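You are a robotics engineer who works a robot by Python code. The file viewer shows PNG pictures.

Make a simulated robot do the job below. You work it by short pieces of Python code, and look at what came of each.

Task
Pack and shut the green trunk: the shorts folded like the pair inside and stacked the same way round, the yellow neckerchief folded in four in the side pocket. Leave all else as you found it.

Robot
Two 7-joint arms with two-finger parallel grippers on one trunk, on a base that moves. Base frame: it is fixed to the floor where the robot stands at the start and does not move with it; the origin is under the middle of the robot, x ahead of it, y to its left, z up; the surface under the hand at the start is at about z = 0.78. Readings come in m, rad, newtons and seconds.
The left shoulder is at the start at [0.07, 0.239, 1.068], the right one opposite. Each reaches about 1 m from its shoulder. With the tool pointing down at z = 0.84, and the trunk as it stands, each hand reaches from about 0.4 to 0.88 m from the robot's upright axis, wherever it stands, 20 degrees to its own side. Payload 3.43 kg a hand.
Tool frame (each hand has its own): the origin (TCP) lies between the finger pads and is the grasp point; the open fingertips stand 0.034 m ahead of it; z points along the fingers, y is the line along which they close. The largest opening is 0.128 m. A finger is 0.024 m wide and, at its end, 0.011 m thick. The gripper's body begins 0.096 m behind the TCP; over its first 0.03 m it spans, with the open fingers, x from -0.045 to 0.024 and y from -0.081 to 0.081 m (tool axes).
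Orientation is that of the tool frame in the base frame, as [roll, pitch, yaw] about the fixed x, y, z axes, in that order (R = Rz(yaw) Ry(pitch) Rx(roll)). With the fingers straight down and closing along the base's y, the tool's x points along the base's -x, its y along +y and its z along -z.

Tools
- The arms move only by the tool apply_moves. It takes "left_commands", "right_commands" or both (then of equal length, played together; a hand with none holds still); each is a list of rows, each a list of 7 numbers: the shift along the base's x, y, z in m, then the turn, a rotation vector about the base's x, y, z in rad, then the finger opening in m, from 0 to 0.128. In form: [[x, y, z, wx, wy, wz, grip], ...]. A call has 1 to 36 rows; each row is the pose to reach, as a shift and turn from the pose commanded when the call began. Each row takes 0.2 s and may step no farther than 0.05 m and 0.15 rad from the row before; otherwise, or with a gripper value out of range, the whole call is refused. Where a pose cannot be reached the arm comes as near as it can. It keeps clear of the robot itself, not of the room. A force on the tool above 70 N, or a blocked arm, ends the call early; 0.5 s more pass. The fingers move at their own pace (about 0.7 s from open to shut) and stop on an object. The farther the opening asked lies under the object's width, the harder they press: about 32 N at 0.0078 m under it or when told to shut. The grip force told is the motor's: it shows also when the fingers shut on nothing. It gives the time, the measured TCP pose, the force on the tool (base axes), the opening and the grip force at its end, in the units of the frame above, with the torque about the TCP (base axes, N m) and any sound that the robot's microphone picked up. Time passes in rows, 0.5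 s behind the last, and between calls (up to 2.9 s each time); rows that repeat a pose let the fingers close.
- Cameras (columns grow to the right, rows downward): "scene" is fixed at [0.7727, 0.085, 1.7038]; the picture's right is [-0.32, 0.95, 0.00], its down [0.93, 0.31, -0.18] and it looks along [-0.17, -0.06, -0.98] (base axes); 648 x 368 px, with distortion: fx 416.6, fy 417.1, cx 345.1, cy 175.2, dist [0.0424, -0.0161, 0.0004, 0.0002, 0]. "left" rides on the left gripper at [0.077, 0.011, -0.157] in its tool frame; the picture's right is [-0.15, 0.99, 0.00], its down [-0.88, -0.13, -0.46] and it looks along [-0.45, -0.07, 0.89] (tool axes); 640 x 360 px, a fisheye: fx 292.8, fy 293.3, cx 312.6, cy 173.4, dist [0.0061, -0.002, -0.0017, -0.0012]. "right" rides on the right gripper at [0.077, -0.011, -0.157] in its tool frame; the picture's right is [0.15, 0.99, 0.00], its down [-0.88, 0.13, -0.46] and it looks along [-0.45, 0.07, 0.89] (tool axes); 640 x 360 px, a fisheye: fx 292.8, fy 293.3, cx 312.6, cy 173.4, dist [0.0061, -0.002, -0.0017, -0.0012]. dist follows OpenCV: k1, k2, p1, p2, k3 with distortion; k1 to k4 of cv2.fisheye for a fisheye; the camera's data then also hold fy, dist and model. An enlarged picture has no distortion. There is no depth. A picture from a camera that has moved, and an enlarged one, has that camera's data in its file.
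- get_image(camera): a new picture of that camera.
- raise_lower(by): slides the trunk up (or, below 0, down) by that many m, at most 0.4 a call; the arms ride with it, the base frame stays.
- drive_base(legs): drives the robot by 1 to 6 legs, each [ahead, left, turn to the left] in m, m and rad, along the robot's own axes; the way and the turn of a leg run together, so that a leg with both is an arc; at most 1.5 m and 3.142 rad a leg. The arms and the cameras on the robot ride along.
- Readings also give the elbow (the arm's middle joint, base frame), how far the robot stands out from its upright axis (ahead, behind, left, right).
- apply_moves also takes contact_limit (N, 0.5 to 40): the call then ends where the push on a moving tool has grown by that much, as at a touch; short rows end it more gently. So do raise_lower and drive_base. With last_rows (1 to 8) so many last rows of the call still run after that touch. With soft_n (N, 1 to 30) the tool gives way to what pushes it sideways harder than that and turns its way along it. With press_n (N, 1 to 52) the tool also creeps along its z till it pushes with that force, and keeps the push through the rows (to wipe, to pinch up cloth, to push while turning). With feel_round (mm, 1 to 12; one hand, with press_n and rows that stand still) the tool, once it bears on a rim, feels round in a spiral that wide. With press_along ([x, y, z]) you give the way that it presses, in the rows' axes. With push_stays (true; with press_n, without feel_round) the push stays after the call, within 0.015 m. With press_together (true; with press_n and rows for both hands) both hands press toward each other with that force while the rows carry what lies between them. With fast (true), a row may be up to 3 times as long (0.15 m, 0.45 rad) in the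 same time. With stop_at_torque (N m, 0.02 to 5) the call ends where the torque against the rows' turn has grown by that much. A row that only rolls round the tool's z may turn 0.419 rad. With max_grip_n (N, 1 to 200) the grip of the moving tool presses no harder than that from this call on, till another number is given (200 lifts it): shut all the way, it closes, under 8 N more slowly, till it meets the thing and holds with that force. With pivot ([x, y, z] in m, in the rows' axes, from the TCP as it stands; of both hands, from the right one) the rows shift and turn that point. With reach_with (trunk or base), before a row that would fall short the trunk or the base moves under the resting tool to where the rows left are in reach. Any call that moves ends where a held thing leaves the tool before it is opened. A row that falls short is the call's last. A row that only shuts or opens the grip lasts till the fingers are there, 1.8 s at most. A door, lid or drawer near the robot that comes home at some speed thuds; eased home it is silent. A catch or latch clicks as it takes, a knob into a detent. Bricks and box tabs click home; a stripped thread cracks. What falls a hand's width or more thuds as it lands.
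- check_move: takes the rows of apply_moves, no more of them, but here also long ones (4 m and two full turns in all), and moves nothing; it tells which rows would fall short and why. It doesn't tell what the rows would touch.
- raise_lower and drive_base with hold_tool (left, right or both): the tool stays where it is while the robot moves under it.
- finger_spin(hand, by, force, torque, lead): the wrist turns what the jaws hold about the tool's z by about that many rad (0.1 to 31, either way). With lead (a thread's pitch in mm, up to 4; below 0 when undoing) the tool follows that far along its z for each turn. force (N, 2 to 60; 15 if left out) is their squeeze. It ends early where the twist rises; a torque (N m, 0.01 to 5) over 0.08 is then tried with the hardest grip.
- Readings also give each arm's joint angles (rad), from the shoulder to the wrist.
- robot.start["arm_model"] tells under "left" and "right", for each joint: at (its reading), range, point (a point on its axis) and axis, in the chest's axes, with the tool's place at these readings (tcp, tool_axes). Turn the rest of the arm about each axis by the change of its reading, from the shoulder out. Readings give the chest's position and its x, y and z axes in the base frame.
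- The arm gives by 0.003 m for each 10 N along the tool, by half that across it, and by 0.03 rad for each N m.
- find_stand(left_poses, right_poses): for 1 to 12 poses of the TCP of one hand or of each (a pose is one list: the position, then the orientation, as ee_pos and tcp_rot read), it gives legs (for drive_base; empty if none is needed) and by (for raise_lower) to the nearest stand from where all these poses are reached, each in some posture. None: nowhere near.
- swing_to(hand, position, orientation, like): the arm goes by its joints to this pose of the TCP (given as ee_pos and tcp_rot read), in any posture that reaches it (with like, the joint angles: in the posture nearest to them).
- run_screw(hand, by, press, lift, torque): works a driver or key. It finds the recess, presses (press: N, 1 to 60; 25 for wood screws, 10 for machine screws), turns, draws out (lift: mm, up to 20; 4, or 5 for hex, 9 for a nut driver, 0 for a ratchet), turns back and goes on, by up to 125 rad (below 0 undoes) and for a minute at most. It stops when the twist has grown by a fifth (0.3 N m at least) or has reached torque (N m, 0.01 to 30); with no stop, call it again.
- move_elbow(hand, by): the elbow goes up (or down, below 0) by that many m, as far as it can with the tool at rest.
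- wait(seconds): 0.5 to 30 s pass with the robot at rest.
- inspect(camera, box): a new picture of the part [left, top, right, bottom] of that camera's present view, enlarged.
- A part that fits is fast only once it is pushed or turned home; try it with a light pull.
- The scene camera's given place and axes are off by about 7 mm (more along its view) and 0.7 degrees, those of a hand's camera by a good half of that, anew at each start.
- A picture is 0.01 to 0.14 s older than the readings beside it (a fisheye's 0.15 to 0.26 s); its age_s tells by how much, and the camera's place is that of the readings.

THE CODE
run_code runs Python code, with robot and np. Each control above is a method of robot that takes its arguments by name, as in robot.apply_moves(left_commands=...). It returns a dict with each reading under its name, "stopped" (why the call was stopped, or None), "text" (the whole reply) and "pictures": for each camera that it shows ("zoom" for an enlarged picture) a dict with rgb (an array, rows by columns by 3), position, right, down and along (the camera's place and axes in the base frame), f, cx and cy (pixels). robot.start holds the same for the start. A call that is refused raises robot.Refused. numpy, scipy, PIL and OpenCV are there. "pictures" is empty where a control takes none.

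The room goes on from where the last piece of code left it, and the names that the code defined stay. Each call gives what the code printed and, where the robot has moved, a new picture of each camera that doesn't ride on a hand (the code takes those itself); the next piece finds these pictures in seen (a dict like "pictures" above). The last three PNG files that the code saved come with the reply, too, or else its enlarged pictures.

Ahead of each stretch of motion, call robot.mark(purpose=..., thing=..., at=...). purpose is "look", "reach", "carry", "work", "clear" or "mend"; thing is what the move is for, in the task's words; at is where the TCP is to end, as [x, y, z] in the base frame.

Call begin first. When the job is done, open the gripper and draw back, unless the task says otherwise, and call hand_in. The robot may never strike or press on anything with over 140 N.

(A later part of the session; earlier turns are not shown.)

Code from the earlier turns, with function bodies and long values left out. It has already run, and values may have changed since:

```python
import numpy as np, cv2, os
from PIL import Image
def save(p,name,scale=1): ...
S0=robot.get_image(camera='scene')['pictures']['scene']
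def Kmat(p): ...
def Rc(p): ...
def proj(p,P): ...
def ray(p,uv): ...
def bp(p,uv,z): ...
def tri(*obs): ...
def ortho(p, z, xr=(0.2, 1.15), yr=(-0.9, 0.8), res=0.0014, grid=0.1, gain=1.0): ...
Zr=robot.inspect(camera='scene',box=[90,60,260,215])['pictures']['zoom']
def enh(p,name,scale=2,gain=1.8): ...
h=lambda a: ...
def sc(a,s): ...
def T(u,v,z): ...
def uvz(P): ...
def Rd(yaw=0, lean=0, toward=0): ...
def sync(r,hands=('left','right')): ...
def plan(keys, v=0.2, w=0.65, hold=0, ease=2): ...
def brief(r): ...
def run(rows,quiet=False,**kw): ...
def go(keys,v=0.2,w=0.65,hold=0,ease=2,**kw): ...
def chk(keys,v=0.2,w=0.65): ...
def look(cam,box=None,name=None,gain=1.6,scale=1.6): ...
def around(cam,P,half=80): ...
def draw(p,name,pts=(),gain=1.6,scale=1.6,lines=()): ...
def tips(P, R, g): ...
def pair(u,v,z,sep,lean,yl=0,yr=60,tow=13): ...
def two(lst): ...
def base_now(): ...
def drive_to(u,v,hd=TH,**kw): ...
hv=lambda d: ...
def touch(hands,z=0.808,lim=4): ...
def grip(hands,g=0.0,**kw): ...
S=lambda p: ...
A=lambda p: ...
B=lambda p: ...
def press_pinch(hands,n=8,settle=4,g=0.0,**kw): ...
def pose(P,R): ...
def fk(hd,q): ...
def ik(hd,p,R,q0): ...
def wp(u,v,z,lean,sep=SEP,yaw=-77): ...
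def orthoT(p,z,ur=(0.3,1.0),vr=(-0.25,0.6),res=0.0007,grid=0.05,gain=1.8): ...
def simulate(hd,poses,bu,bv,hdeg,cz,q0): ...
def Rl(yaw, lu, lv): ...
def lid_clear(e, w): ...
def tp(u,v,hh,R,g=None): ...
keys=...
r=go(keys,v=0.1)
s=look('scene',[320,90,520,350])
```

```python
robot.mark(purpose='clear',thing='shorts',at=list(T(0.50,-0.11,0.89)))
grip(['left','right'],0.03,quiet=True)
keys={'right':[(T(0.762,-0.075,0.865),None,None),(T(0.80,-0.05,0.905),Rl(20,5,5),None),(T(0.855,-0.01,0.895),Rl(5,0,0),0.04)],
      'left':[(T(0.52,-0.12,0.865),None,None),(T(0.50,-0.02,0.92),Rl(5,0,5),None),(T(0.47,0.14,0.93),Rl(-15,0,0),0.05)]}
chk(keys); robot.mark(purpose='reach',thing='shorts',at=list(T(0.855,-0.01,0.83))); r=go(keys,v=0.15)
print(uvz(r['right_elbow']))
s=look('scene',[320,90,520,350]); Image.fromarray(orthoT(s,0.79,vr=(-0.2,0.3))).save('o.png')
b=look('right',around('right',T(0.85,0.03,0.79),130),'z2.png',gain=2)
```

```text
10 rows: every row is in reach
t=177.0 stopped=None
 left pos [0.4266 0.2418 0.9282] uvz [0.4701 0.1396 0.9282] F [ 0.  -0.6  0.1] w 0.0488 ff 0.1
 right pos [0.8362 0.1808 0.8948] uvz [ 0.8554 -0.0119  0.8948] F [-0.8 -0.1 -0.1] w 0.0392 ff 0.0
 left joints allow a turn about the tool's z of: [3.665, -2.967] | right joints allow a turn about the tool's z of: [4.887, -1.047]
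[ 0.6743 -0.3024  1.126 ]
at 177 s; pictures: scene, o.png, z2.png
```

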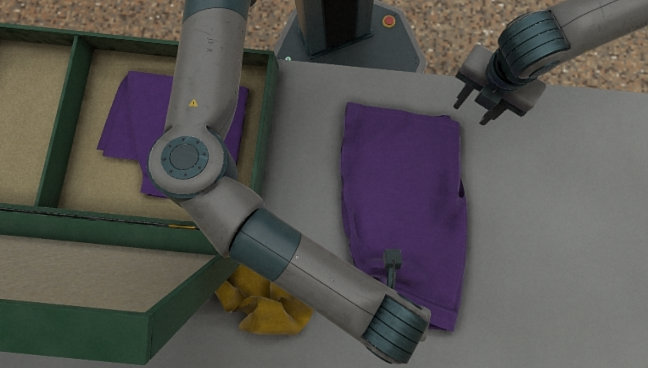

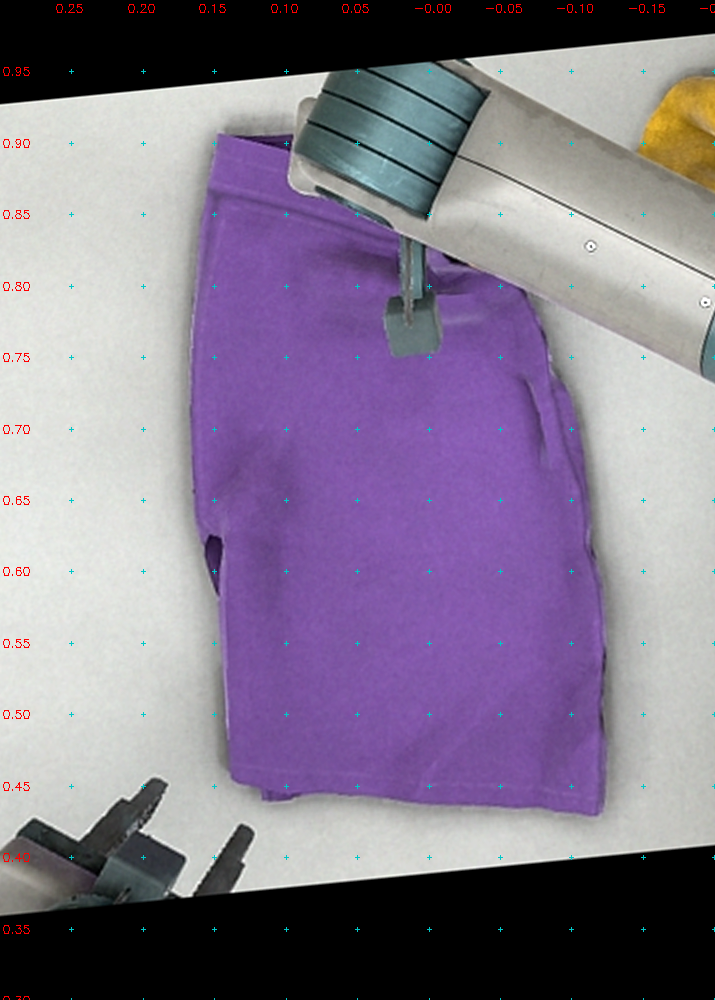

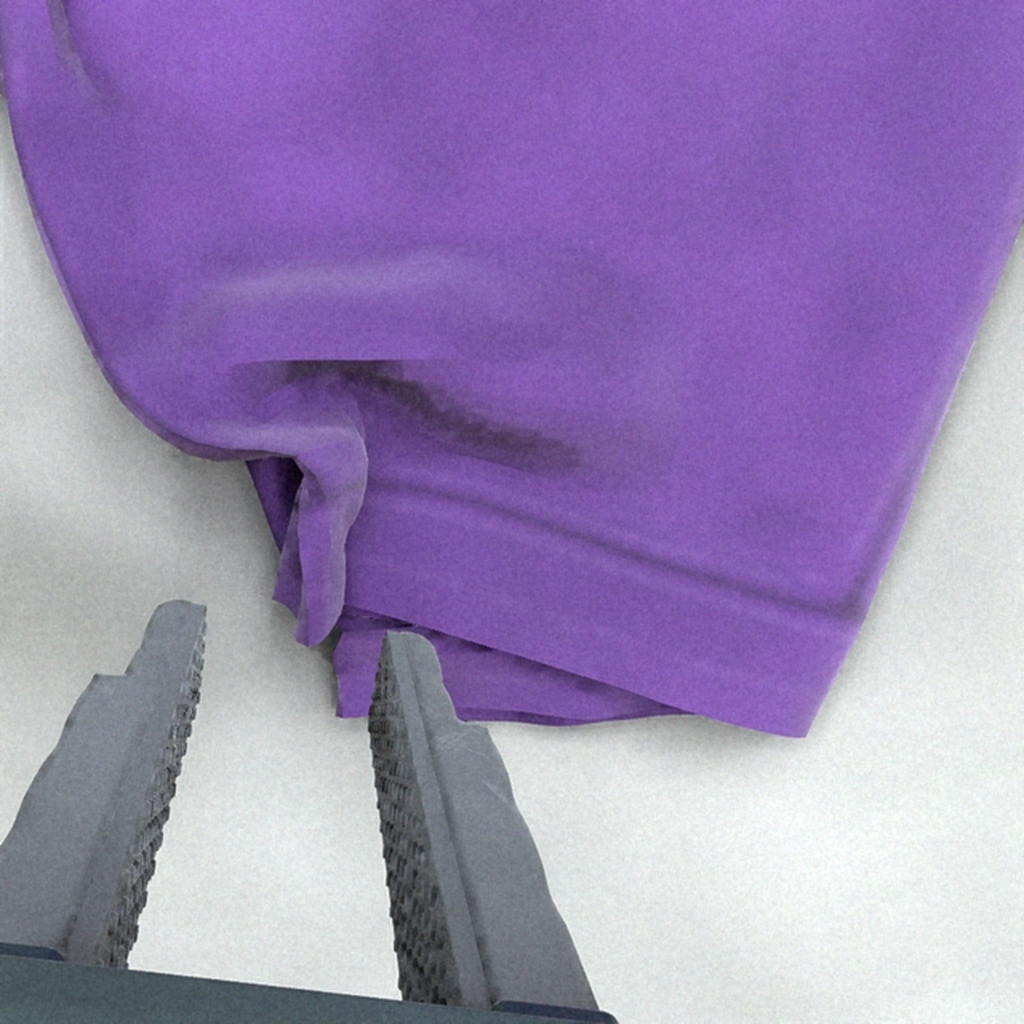

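```python
X,e=tri((b,sc((308,642),1.6)),(s,proj(s,T(0.869,-0.008,0.79)))); print(uvz(X),e)
X2,e=tri((b,sc((350,450),1.6)),(s,proj(s,T(0.817,-0.002,0.79)))); print(uvz(X2),e)
print('lower corner',uvz(bp(b,sc((337,717),1.6),0.785)),'base',uvz(bp(b,sc((345,606),1.6),0.79)),uvz(bp(b,sc((274,598),1.6),0.79)),'fold',uvz(bp(b,sc((806,738),1.6),0.80)))
g=T(0.848,-0.011,0.829)
draw(b,'z2.png',lines=tips(g,Rd(5),0.04),gain=2)
```

```text
[ 0.8652 -0.0118  0.8235] [0.0008536514655846129, 0.0008536514655846087]
[ 0.8164 -0.0031  0.8122] [0.001123643260734863, 0.0011236432607348913]
lower corner [ 0.9058 -0.0029  0.785 ] base [ 0.8661 -0.0014  0.79  ] [ 0.8637 -0.0228  0.79  ] fold [0.9054 0.1436 0.8   ]
at 177 s; pictures: z2.png
```

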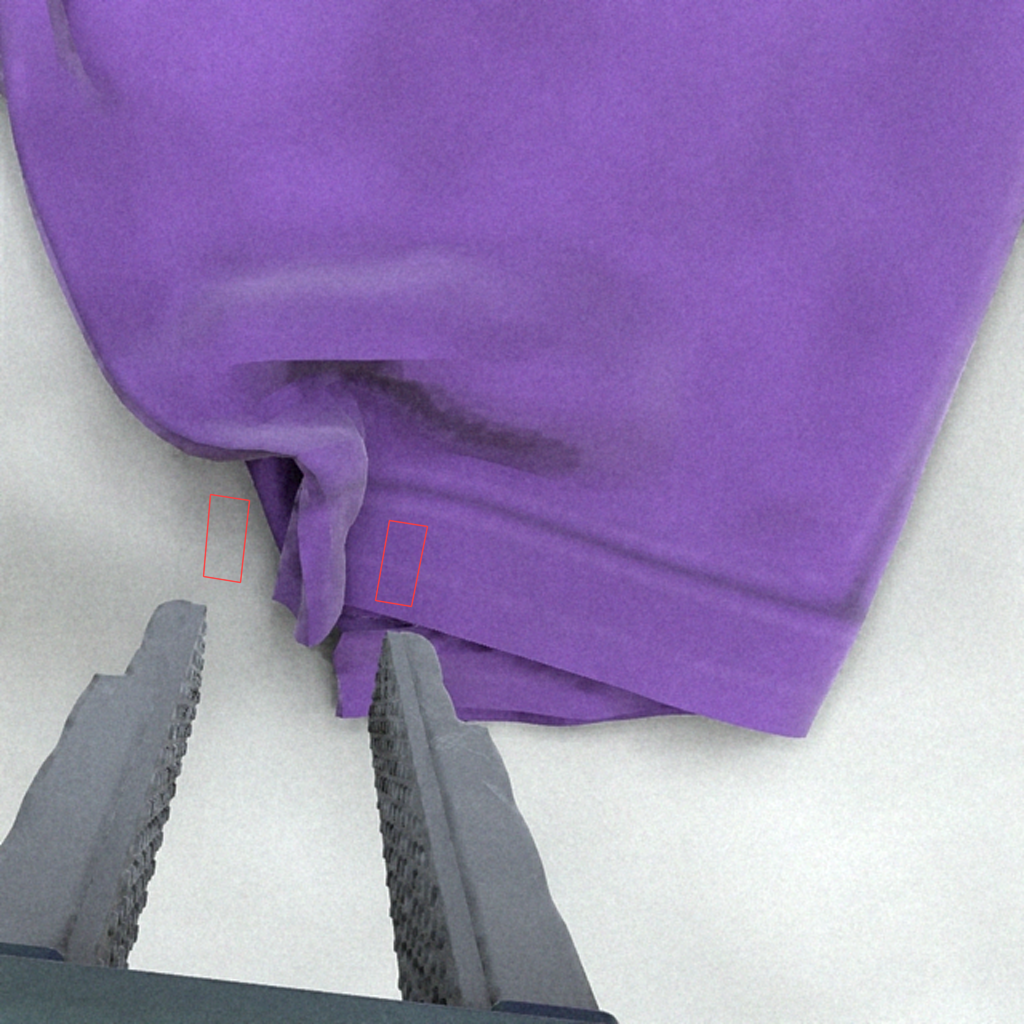

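```python
robot.mark(purpose='mend',thing='shorts',at=list(T(0.887,0.0,0.83)))
r=go({'right':[(T(0.849,-0.011,0.836),Rl(8,0,0),0.036)]},v=0.1,quiet=True)
r=grip(['right'])
keys={'right':[tp(0.868,0.012,0.04,Rl(12,0,5)),tp(0.891,0.018,0.032,Rl(13,0,10)),tp(0.891,0.008,0.016,Rl(13,0,16))]}
chk(keys,v=0.06)
for o in simulate('right',[k[:2] for k in keys['right']],*uvz(np.r_[base_now()[:2],0])[:2],np.degrees(base_now()[2])-13,r['chest position'][2],r['right_joint angles']): print('elbow',o[2].round(2),'lid %.2f'%lid_clear(o[2],o[3]))
b=look('right',around('right',T(0.85,0.01,0.8),130),'z2.png',gain=2)
```

```text
t=179.4 stopped=None
 left pos [0.4269 0.2419 0.9284] uvz [0.4704 0.1397 0.9284] F [-0.2 -0.3  0. ] w 0.0488 ff 0.0
 right pos [0.8304 0.1781 0.8357] uvz [ 0.8492 -0.0133  0.8357] F [-0.4  0.5  0. ] w 0.0032 ff 31.6
 right joints allow a turn about the tool's z of: [4.887, -1.047]
9 rows: every row is in reach
elbow [ 0.67 -0.29  1.1 ] lid 0.11
elbow [ 0.67 -0.29  1.08] lid 0.10
elbow [ 0.68 -0.33  1.07] lid 0.07
at 179 s; pictures: scene, z2.png
```

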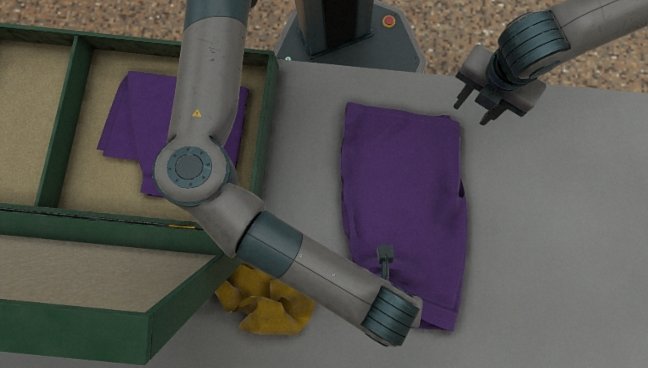

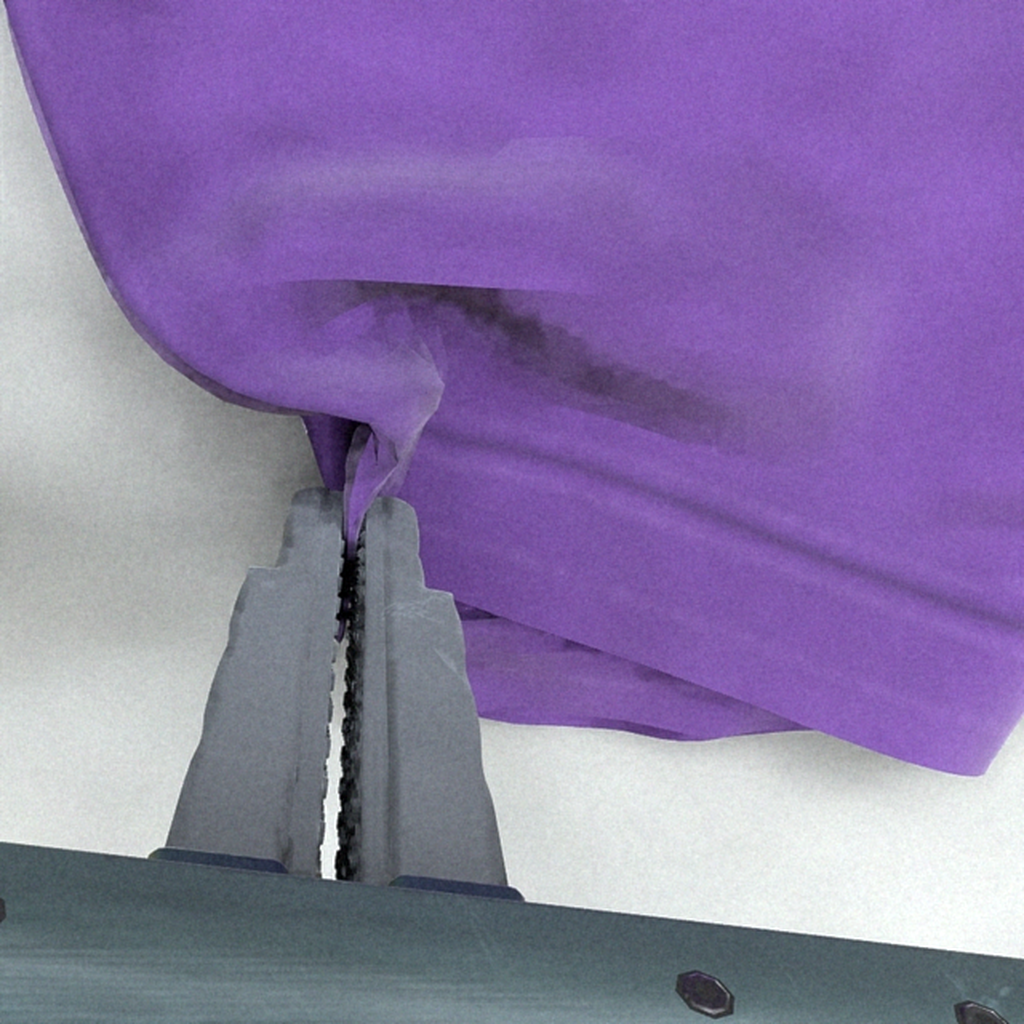

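```python
keys={'right':[tp(0.868,0.014,0.042,Rl(12,3,0)),tp(0.892,0.024,0.036,Rl(13,5,2)),tp(0.892,0.010,0.016,Rl(13,5,4))]}
for o in simulate('right',[k[:2] for k in keys['right']],*uvz(np.r_[base_now()[:2],0])[:2],np.degrees(base_now()[2])-13,r['chest position'][2],r['right_joint angles']): print('elbow',o[2].round(2),'lid %.2f'%lid_clear(o[2],o[3]))
r=go(keys,v=0.06)
b=look('right',around('right',T(0.85,0.03,0.8),150),'z2.png',gain=2)
```

```text
elbow [ 0.67 -0.27  1.1 ] lid 0.13
elbow [ 0.67 -0.26  1.1 ] lid 0.13
elbow [ 0.67 -0.28  1.09] lid 0.11
t=181.8 stopped=None
 left pos [0.4268 0.2418 0.9285] uvz [0.4703 0.1396 0.9285] F [ 0.2 -0.3 -0.2] w 0.0488 ff 0.0
 right pos [0.8657 0.2051 0.8326] uvz [0.8896 0.0051 0.8326] F [-1.3  0.1  0.3] w 0.0032 ff 31.7
 right joints allow a turn about the tool's z of: [5.061, -0.873]
at 182 s; pictures: scene, z2.png
```

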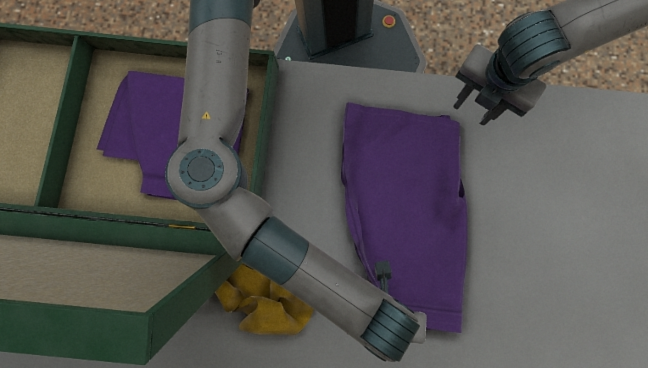

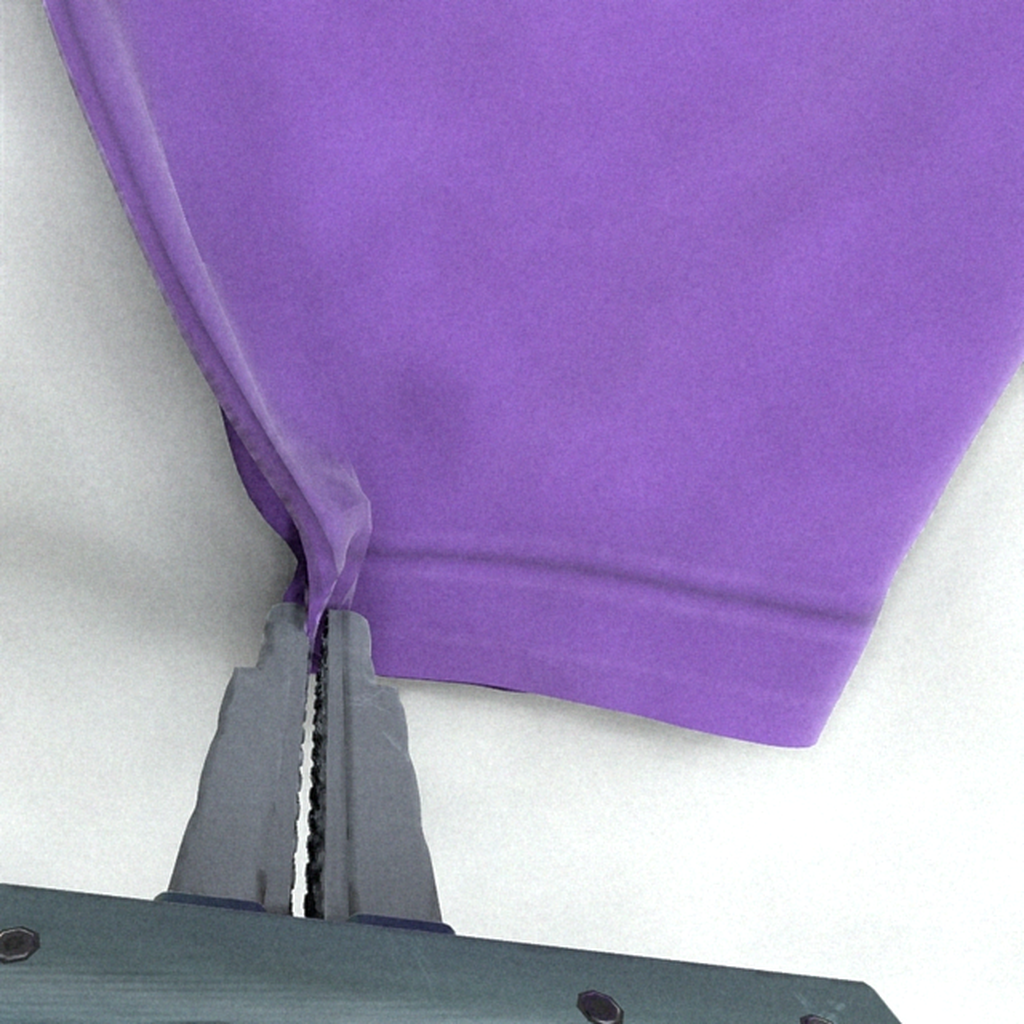

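```python
robot.mark(purpose='clear',thing='shorts',at=list(T(0.88,-0.02,0.87)))
grip(['right'],0.026,quiet=True)
r=go({'right':[(T(0.888,-0.016,0.838),None,None),(T(0.875,-0.022,0.875),Rl(10,6,0),None)]},v=0.08,quiet=True)
robot.mark(purpose='reach',thing='shorts',at=list(T(0.64,-0.083,0.82)))
keys={'right':[(T(0.76,-0.05,0.90),Rl(-35,3,0),0.06),(T(0.64,-0.083,0.89),Rd(-77),0.08)],
      'left':[(T(0.55,0.16,0.915),Rd(-48),0.065),(T(0.64,0.128,0.89),Rd(-77),0.08)]}
chk(keys)
for o in simulate('right',[k[:2] for k in keys['right']],*uvz(np.r_[base_now()[:2],0])[:2],np.degrees(base_now()[2])-13,r['chest position'][2],r['right_joint angles']): print('elbow',o[2].round(2),'lid %.2f'%lid_clear(o[2],o[3]))
r=go(keys,v=0.15)
s=look('scene',[320,90,520,350]); Image.fromarray(orthoT(s,0.79,vr=(-0.2,0.3))).save('o.png')
a=look('left',[0,0,640,360]); b=look('right',[0,0,640,360])
draw(a,'z1.png',lines=tips(T(0.64,0.128,0.822),Rd(-77),0.08),gain=1.8); draw(b,'z2.png',lines=tips(T(0.64,-0.083,0.822),Rd(-77),0.08),gain=1.8)
```

```text
14 rows: every row is in reach
elbow [ 0.67 -0.38  1.15] lid 0.13
elbow [ 0.66 -0.42  1.16] lid 0.17
t=192.3 stopped=None
 left pos [0.5957 0.2678 0.8883] uvz [0.6407 0.1269 0.8883] F [-0.2  0.4  0.4] w 0.0788 ff 0.1
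 right pos [0.6432 0.0602 0.89  ] uvz [ 0.6403 -0.086   0.89  ] F [-0.6 -0.2  0.1] w 0.0800 ff 0.0
 left joints allow a turn about the tool's z of: [2.094, -4.189] | right joints allow a turn about the tool's z of: [2.793, -3.142]
at 192 s; pictures: scene, o.png, z1.png, z2.png
```

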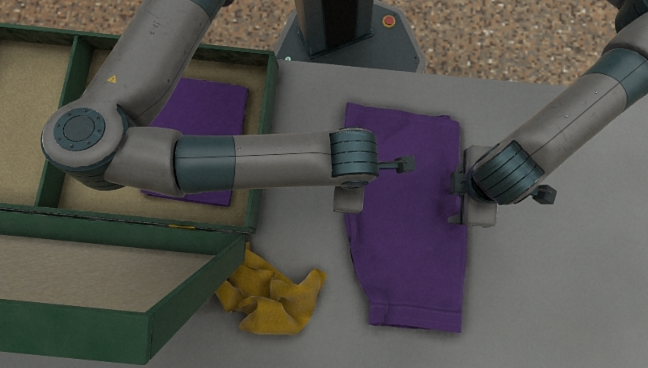

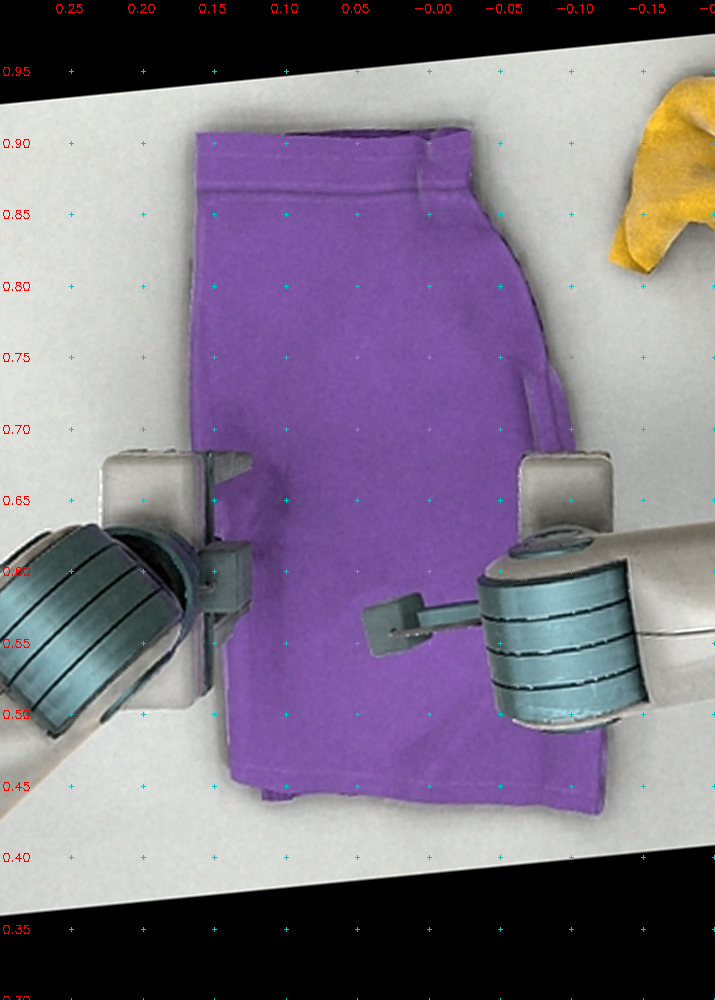

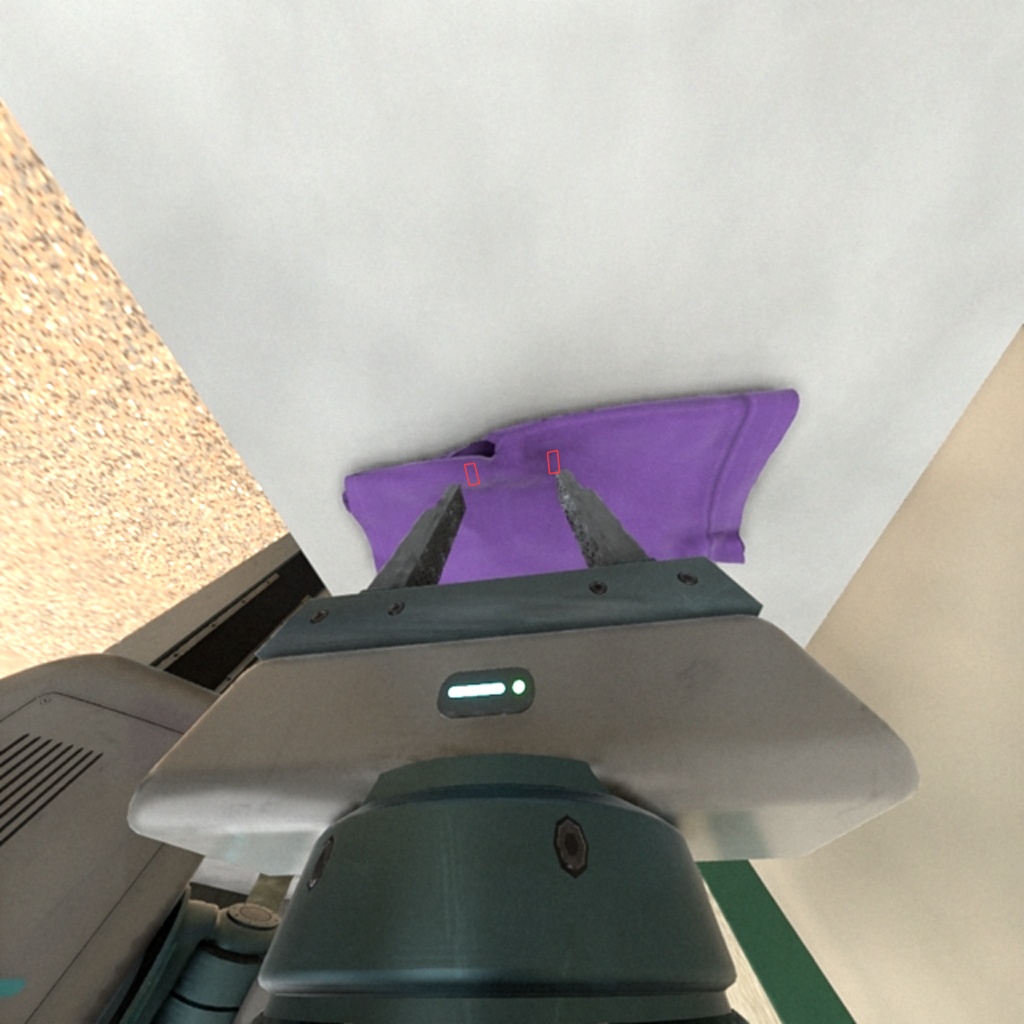

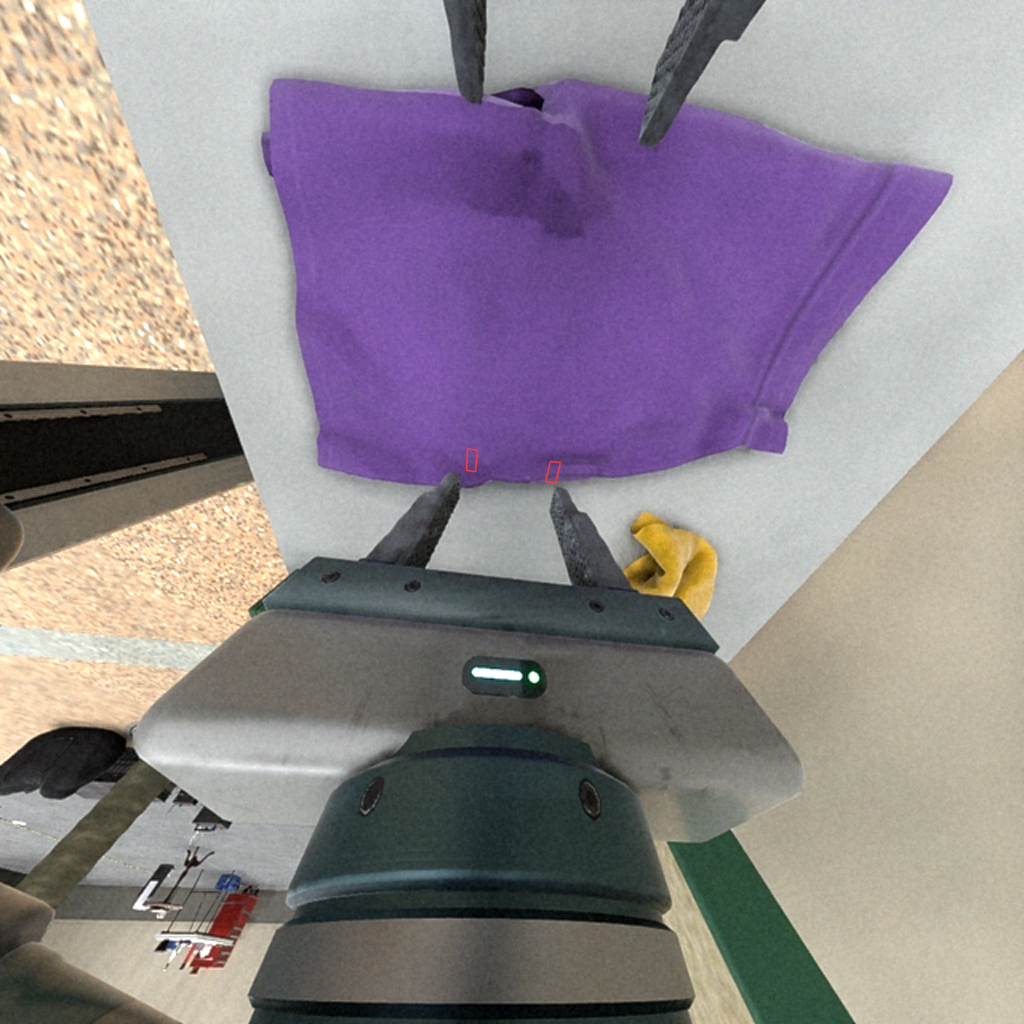

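```python
Image.fromarray(orthoT(Zr,0.803,ur=(0.33,0.8),vr=(-0.75,-0.25),res=0.0005,gain=1.6)).save('o.png')
REF={}
for n,px,z in [('fold/centre',(993,135),0.81),('fold/outer',(428,56),0.808),('waist/centre',(905,698),0.80),('waist/outer',(482,635),0.80),('hem low',(277,428),0.795),('hem up',(305,458),0.80),('notch',(470,480),0.802)]:
    REF[n]=bp(Zr,h(px),z); print(n,uvz(REF[n]))
Image.fromarray(orthoT(S0,0.862,ur=(0.3,0.85),vr=(-0.95,-0.2),res=0.0007,gain=1.6)).save('o2.png')
```

```text
fold/centre [ 0.4279 -0.346   0.81  ]
fold/outer [ 0.4141 -0.6194  0.808 ]
waist/centre [ 0.6945 -0.3504  0.8   ]
waist/outer [ 0.6849 -0.5458  0.8   ]
hem low [ 0.5979 -0.6615  0.795 ]
hem up [ 0.6116 -0.6425  0.8   ]
notch [ 0.6147 -0.5638  0.802 ]
at 192 s; pictures: o.png, o2.png
```

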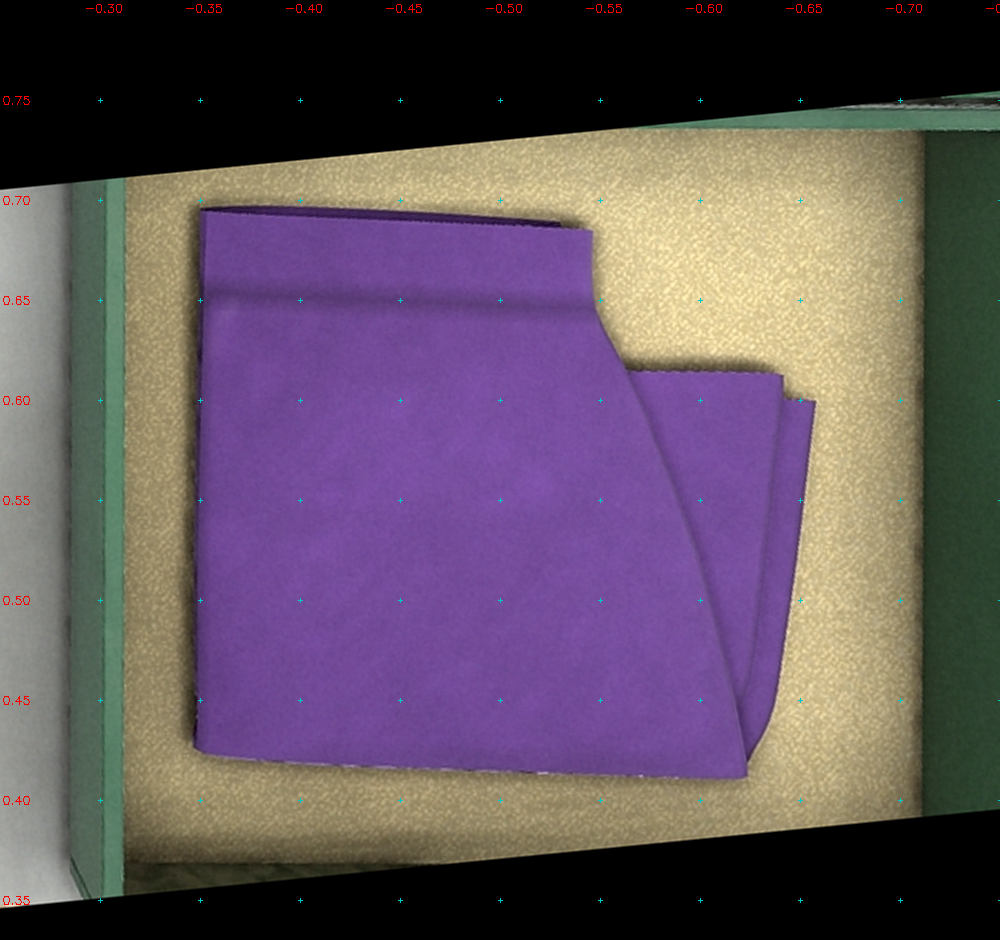

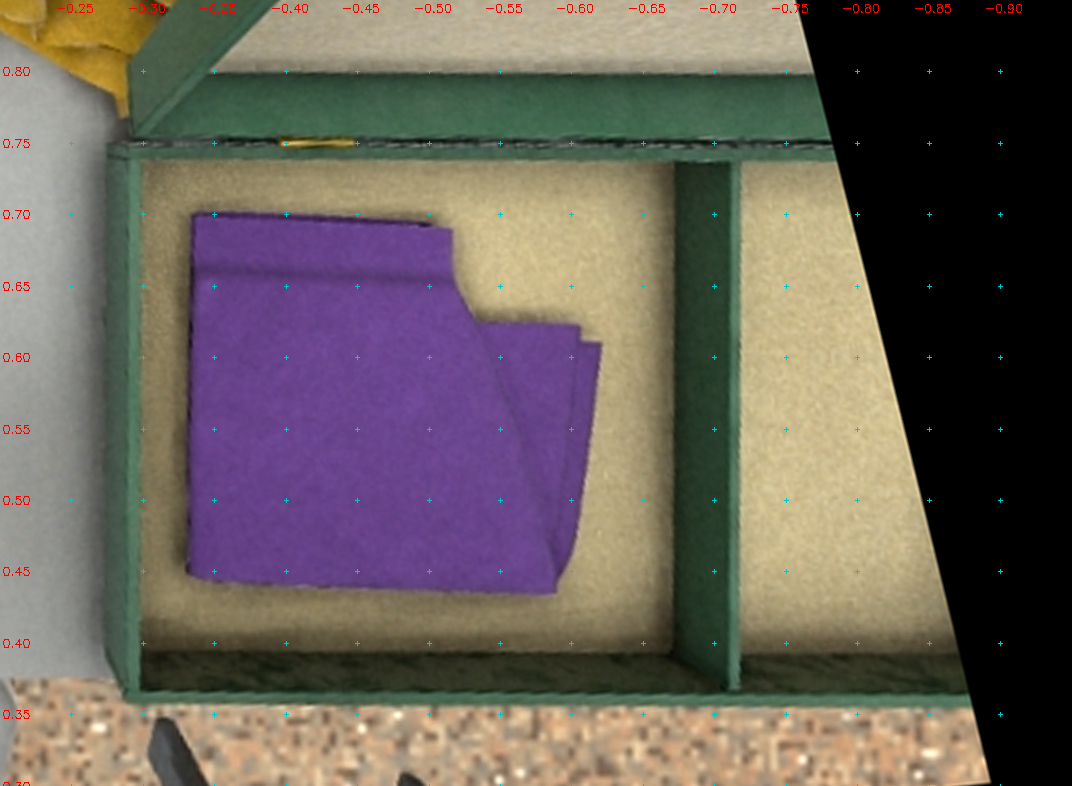

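```python
r=go({'right':[(T(0.636,-0.079,0.824),None,None)],'left':[(T(0.636,0.125,0.824),None,None)]},v=0.1,quiet=True)
robot.mark(purpose='work',thing='shorts',at=list(T(0.636,-0.079,0.818)))
r=press_pinch(['left','right'],14,5)
s=look('scene',[320,90,520,350]); Image.fromarray(orthoT(s,0.79,vr=(-0.2,0.3))).save('o.png')
a=look('left',around('left',T(0.636,0.13,0.795),120),'z1.png',gain=2); b=look('right',around('right',T(0.636,-0.05,0.8),150),'z2.png',gain=2)
```

```text
resync left off [ 0.     -0.0009 -0.0053]
 resync right off [ 0.0008 -0.0009 -0.0052]
t=197.4 stopped=None
 left pos [0.5916 0.264  0.8187] uvz [0.6358 0.1242 0.8187] F [-2.   0.  14.3] w 0.0104 ff 28.8
 right pos [0.6383 0.0652 0.8188] uvz [ 0.6366 -0.0801  0.8188] F [-0.5  1.2 13.4] w 0.0100 ff 28.8
 left joints allow a turn about the tool's z of: [2.094, -3.84] | right joints allow a turn about the tool's z of: [2.793, -3.142]
at 197 s; pictures: scene, o.png, z1.png, z2.png
```

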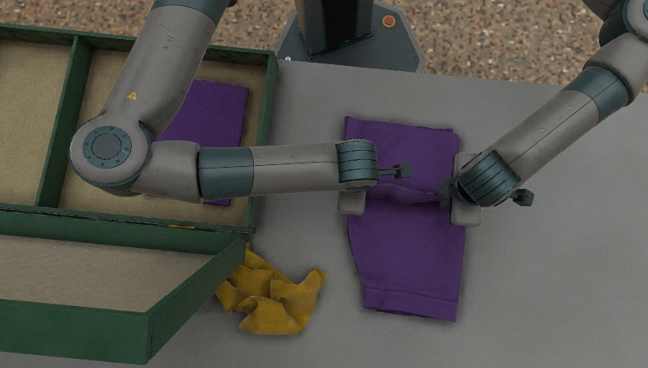

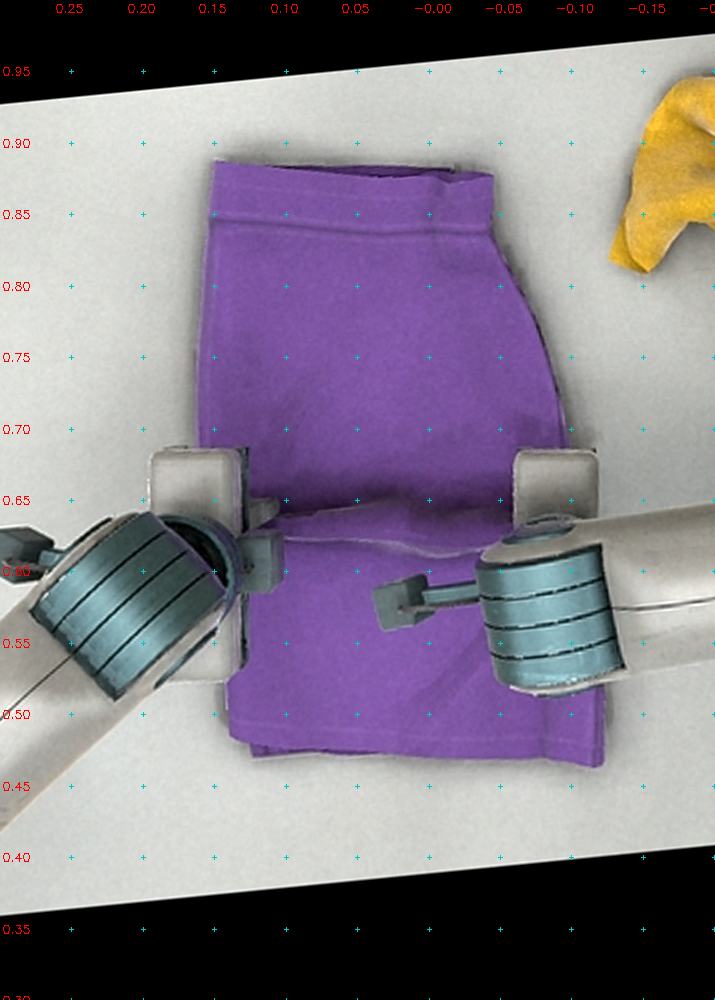

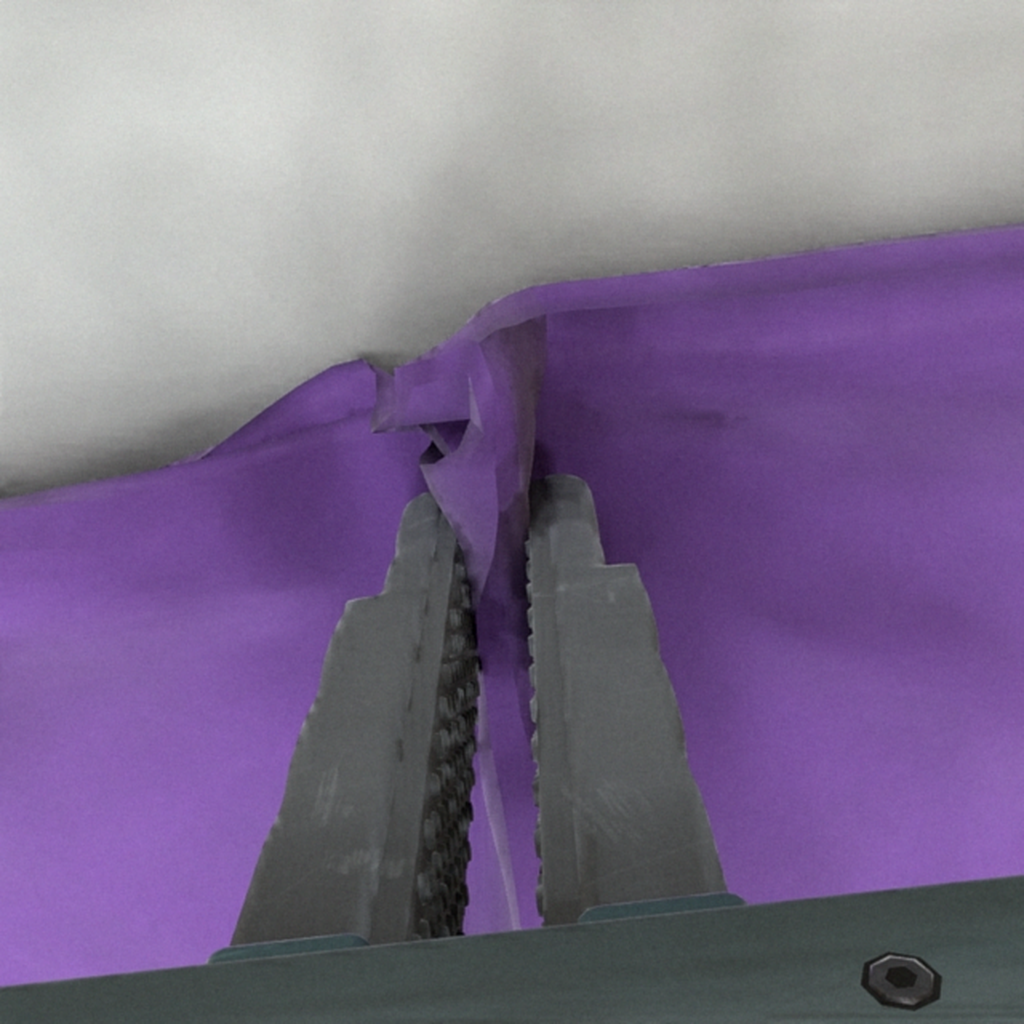

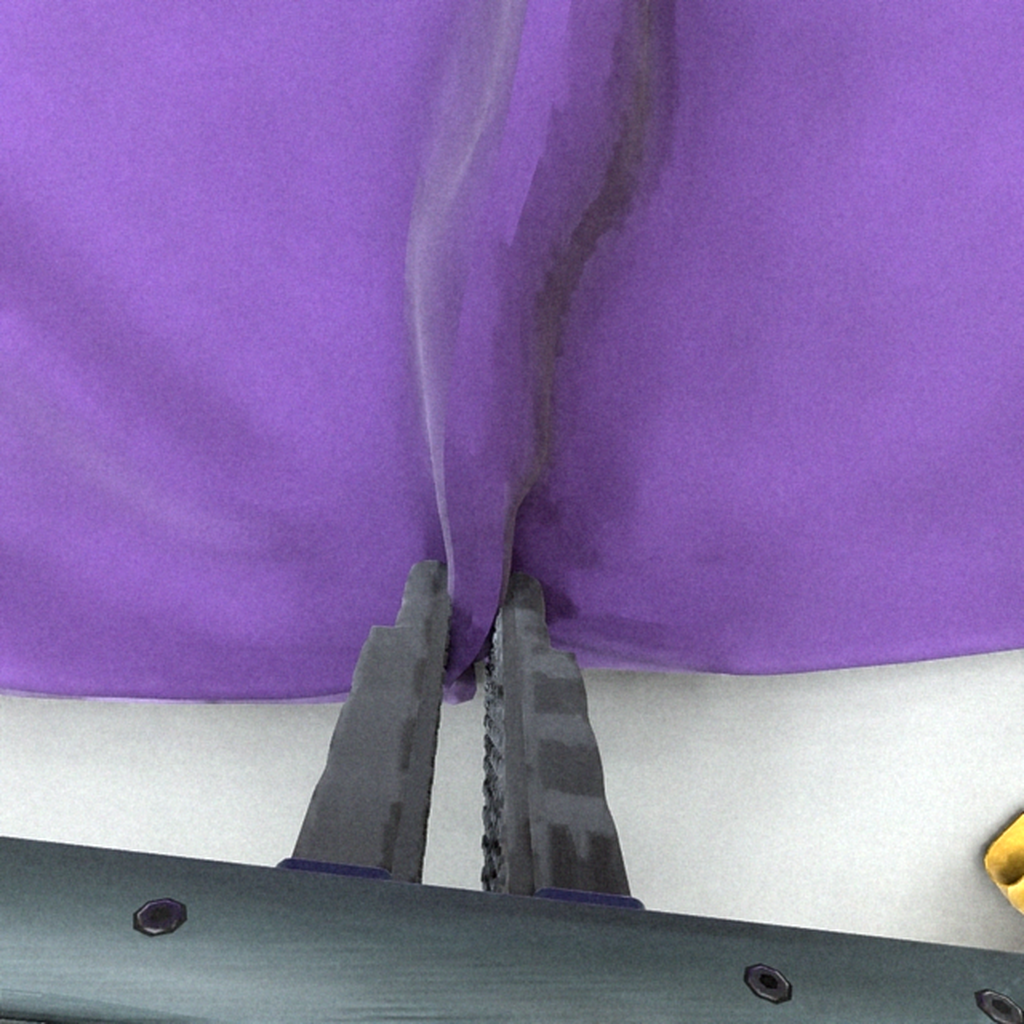

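```python
robot.mark(purpose='carry',thing='shorts',at=list(T(0.63,-0.079,1.14)))
r=go({'right':[(T(0.636,-0.08,0.93),None,None)],'left':[(T(0.636,0.125,0.93),None,None)]},v=0.07)
s=look('scene',[320,90,520,350]); Image.fromarray(orthoT(s,0.79,vr=(-0.2,0.3))).save('o.png')
a=look('left',around('left',T(0.636,0.14,0.83),150),'z1.png',gain=2); b=look('right',around('right',T(0.636,-0.05,0.83),150),'z2.png',gain=2)
```

```text
resync left off [ 0.0012  0.0007 -0.0067]
 resync right off [ 0.0009 -0.0012 -0.0066]
t=200.2 stopped=None
 left pos [0.5928 0.2656 0.9233] uvz [0.6374 0.1254 0.9233] F [ 0.5 -0.7 -0.9] w 0.0098 ff 27.1
 right pos [0.6386 0.0639 0.9234] uvz [ 0.6366 -0.0814  0.9234] F [-0.7  1.  -1. ] w 0.0092 ff 26.2
 left joints allow a turn about the tool's z of: [2.094, -4.189] | right joints allow a turn about the tool's z of: [3.142, -3.142]
at 200 s; pictures: scene, o.png, z1.png, z2.png
```

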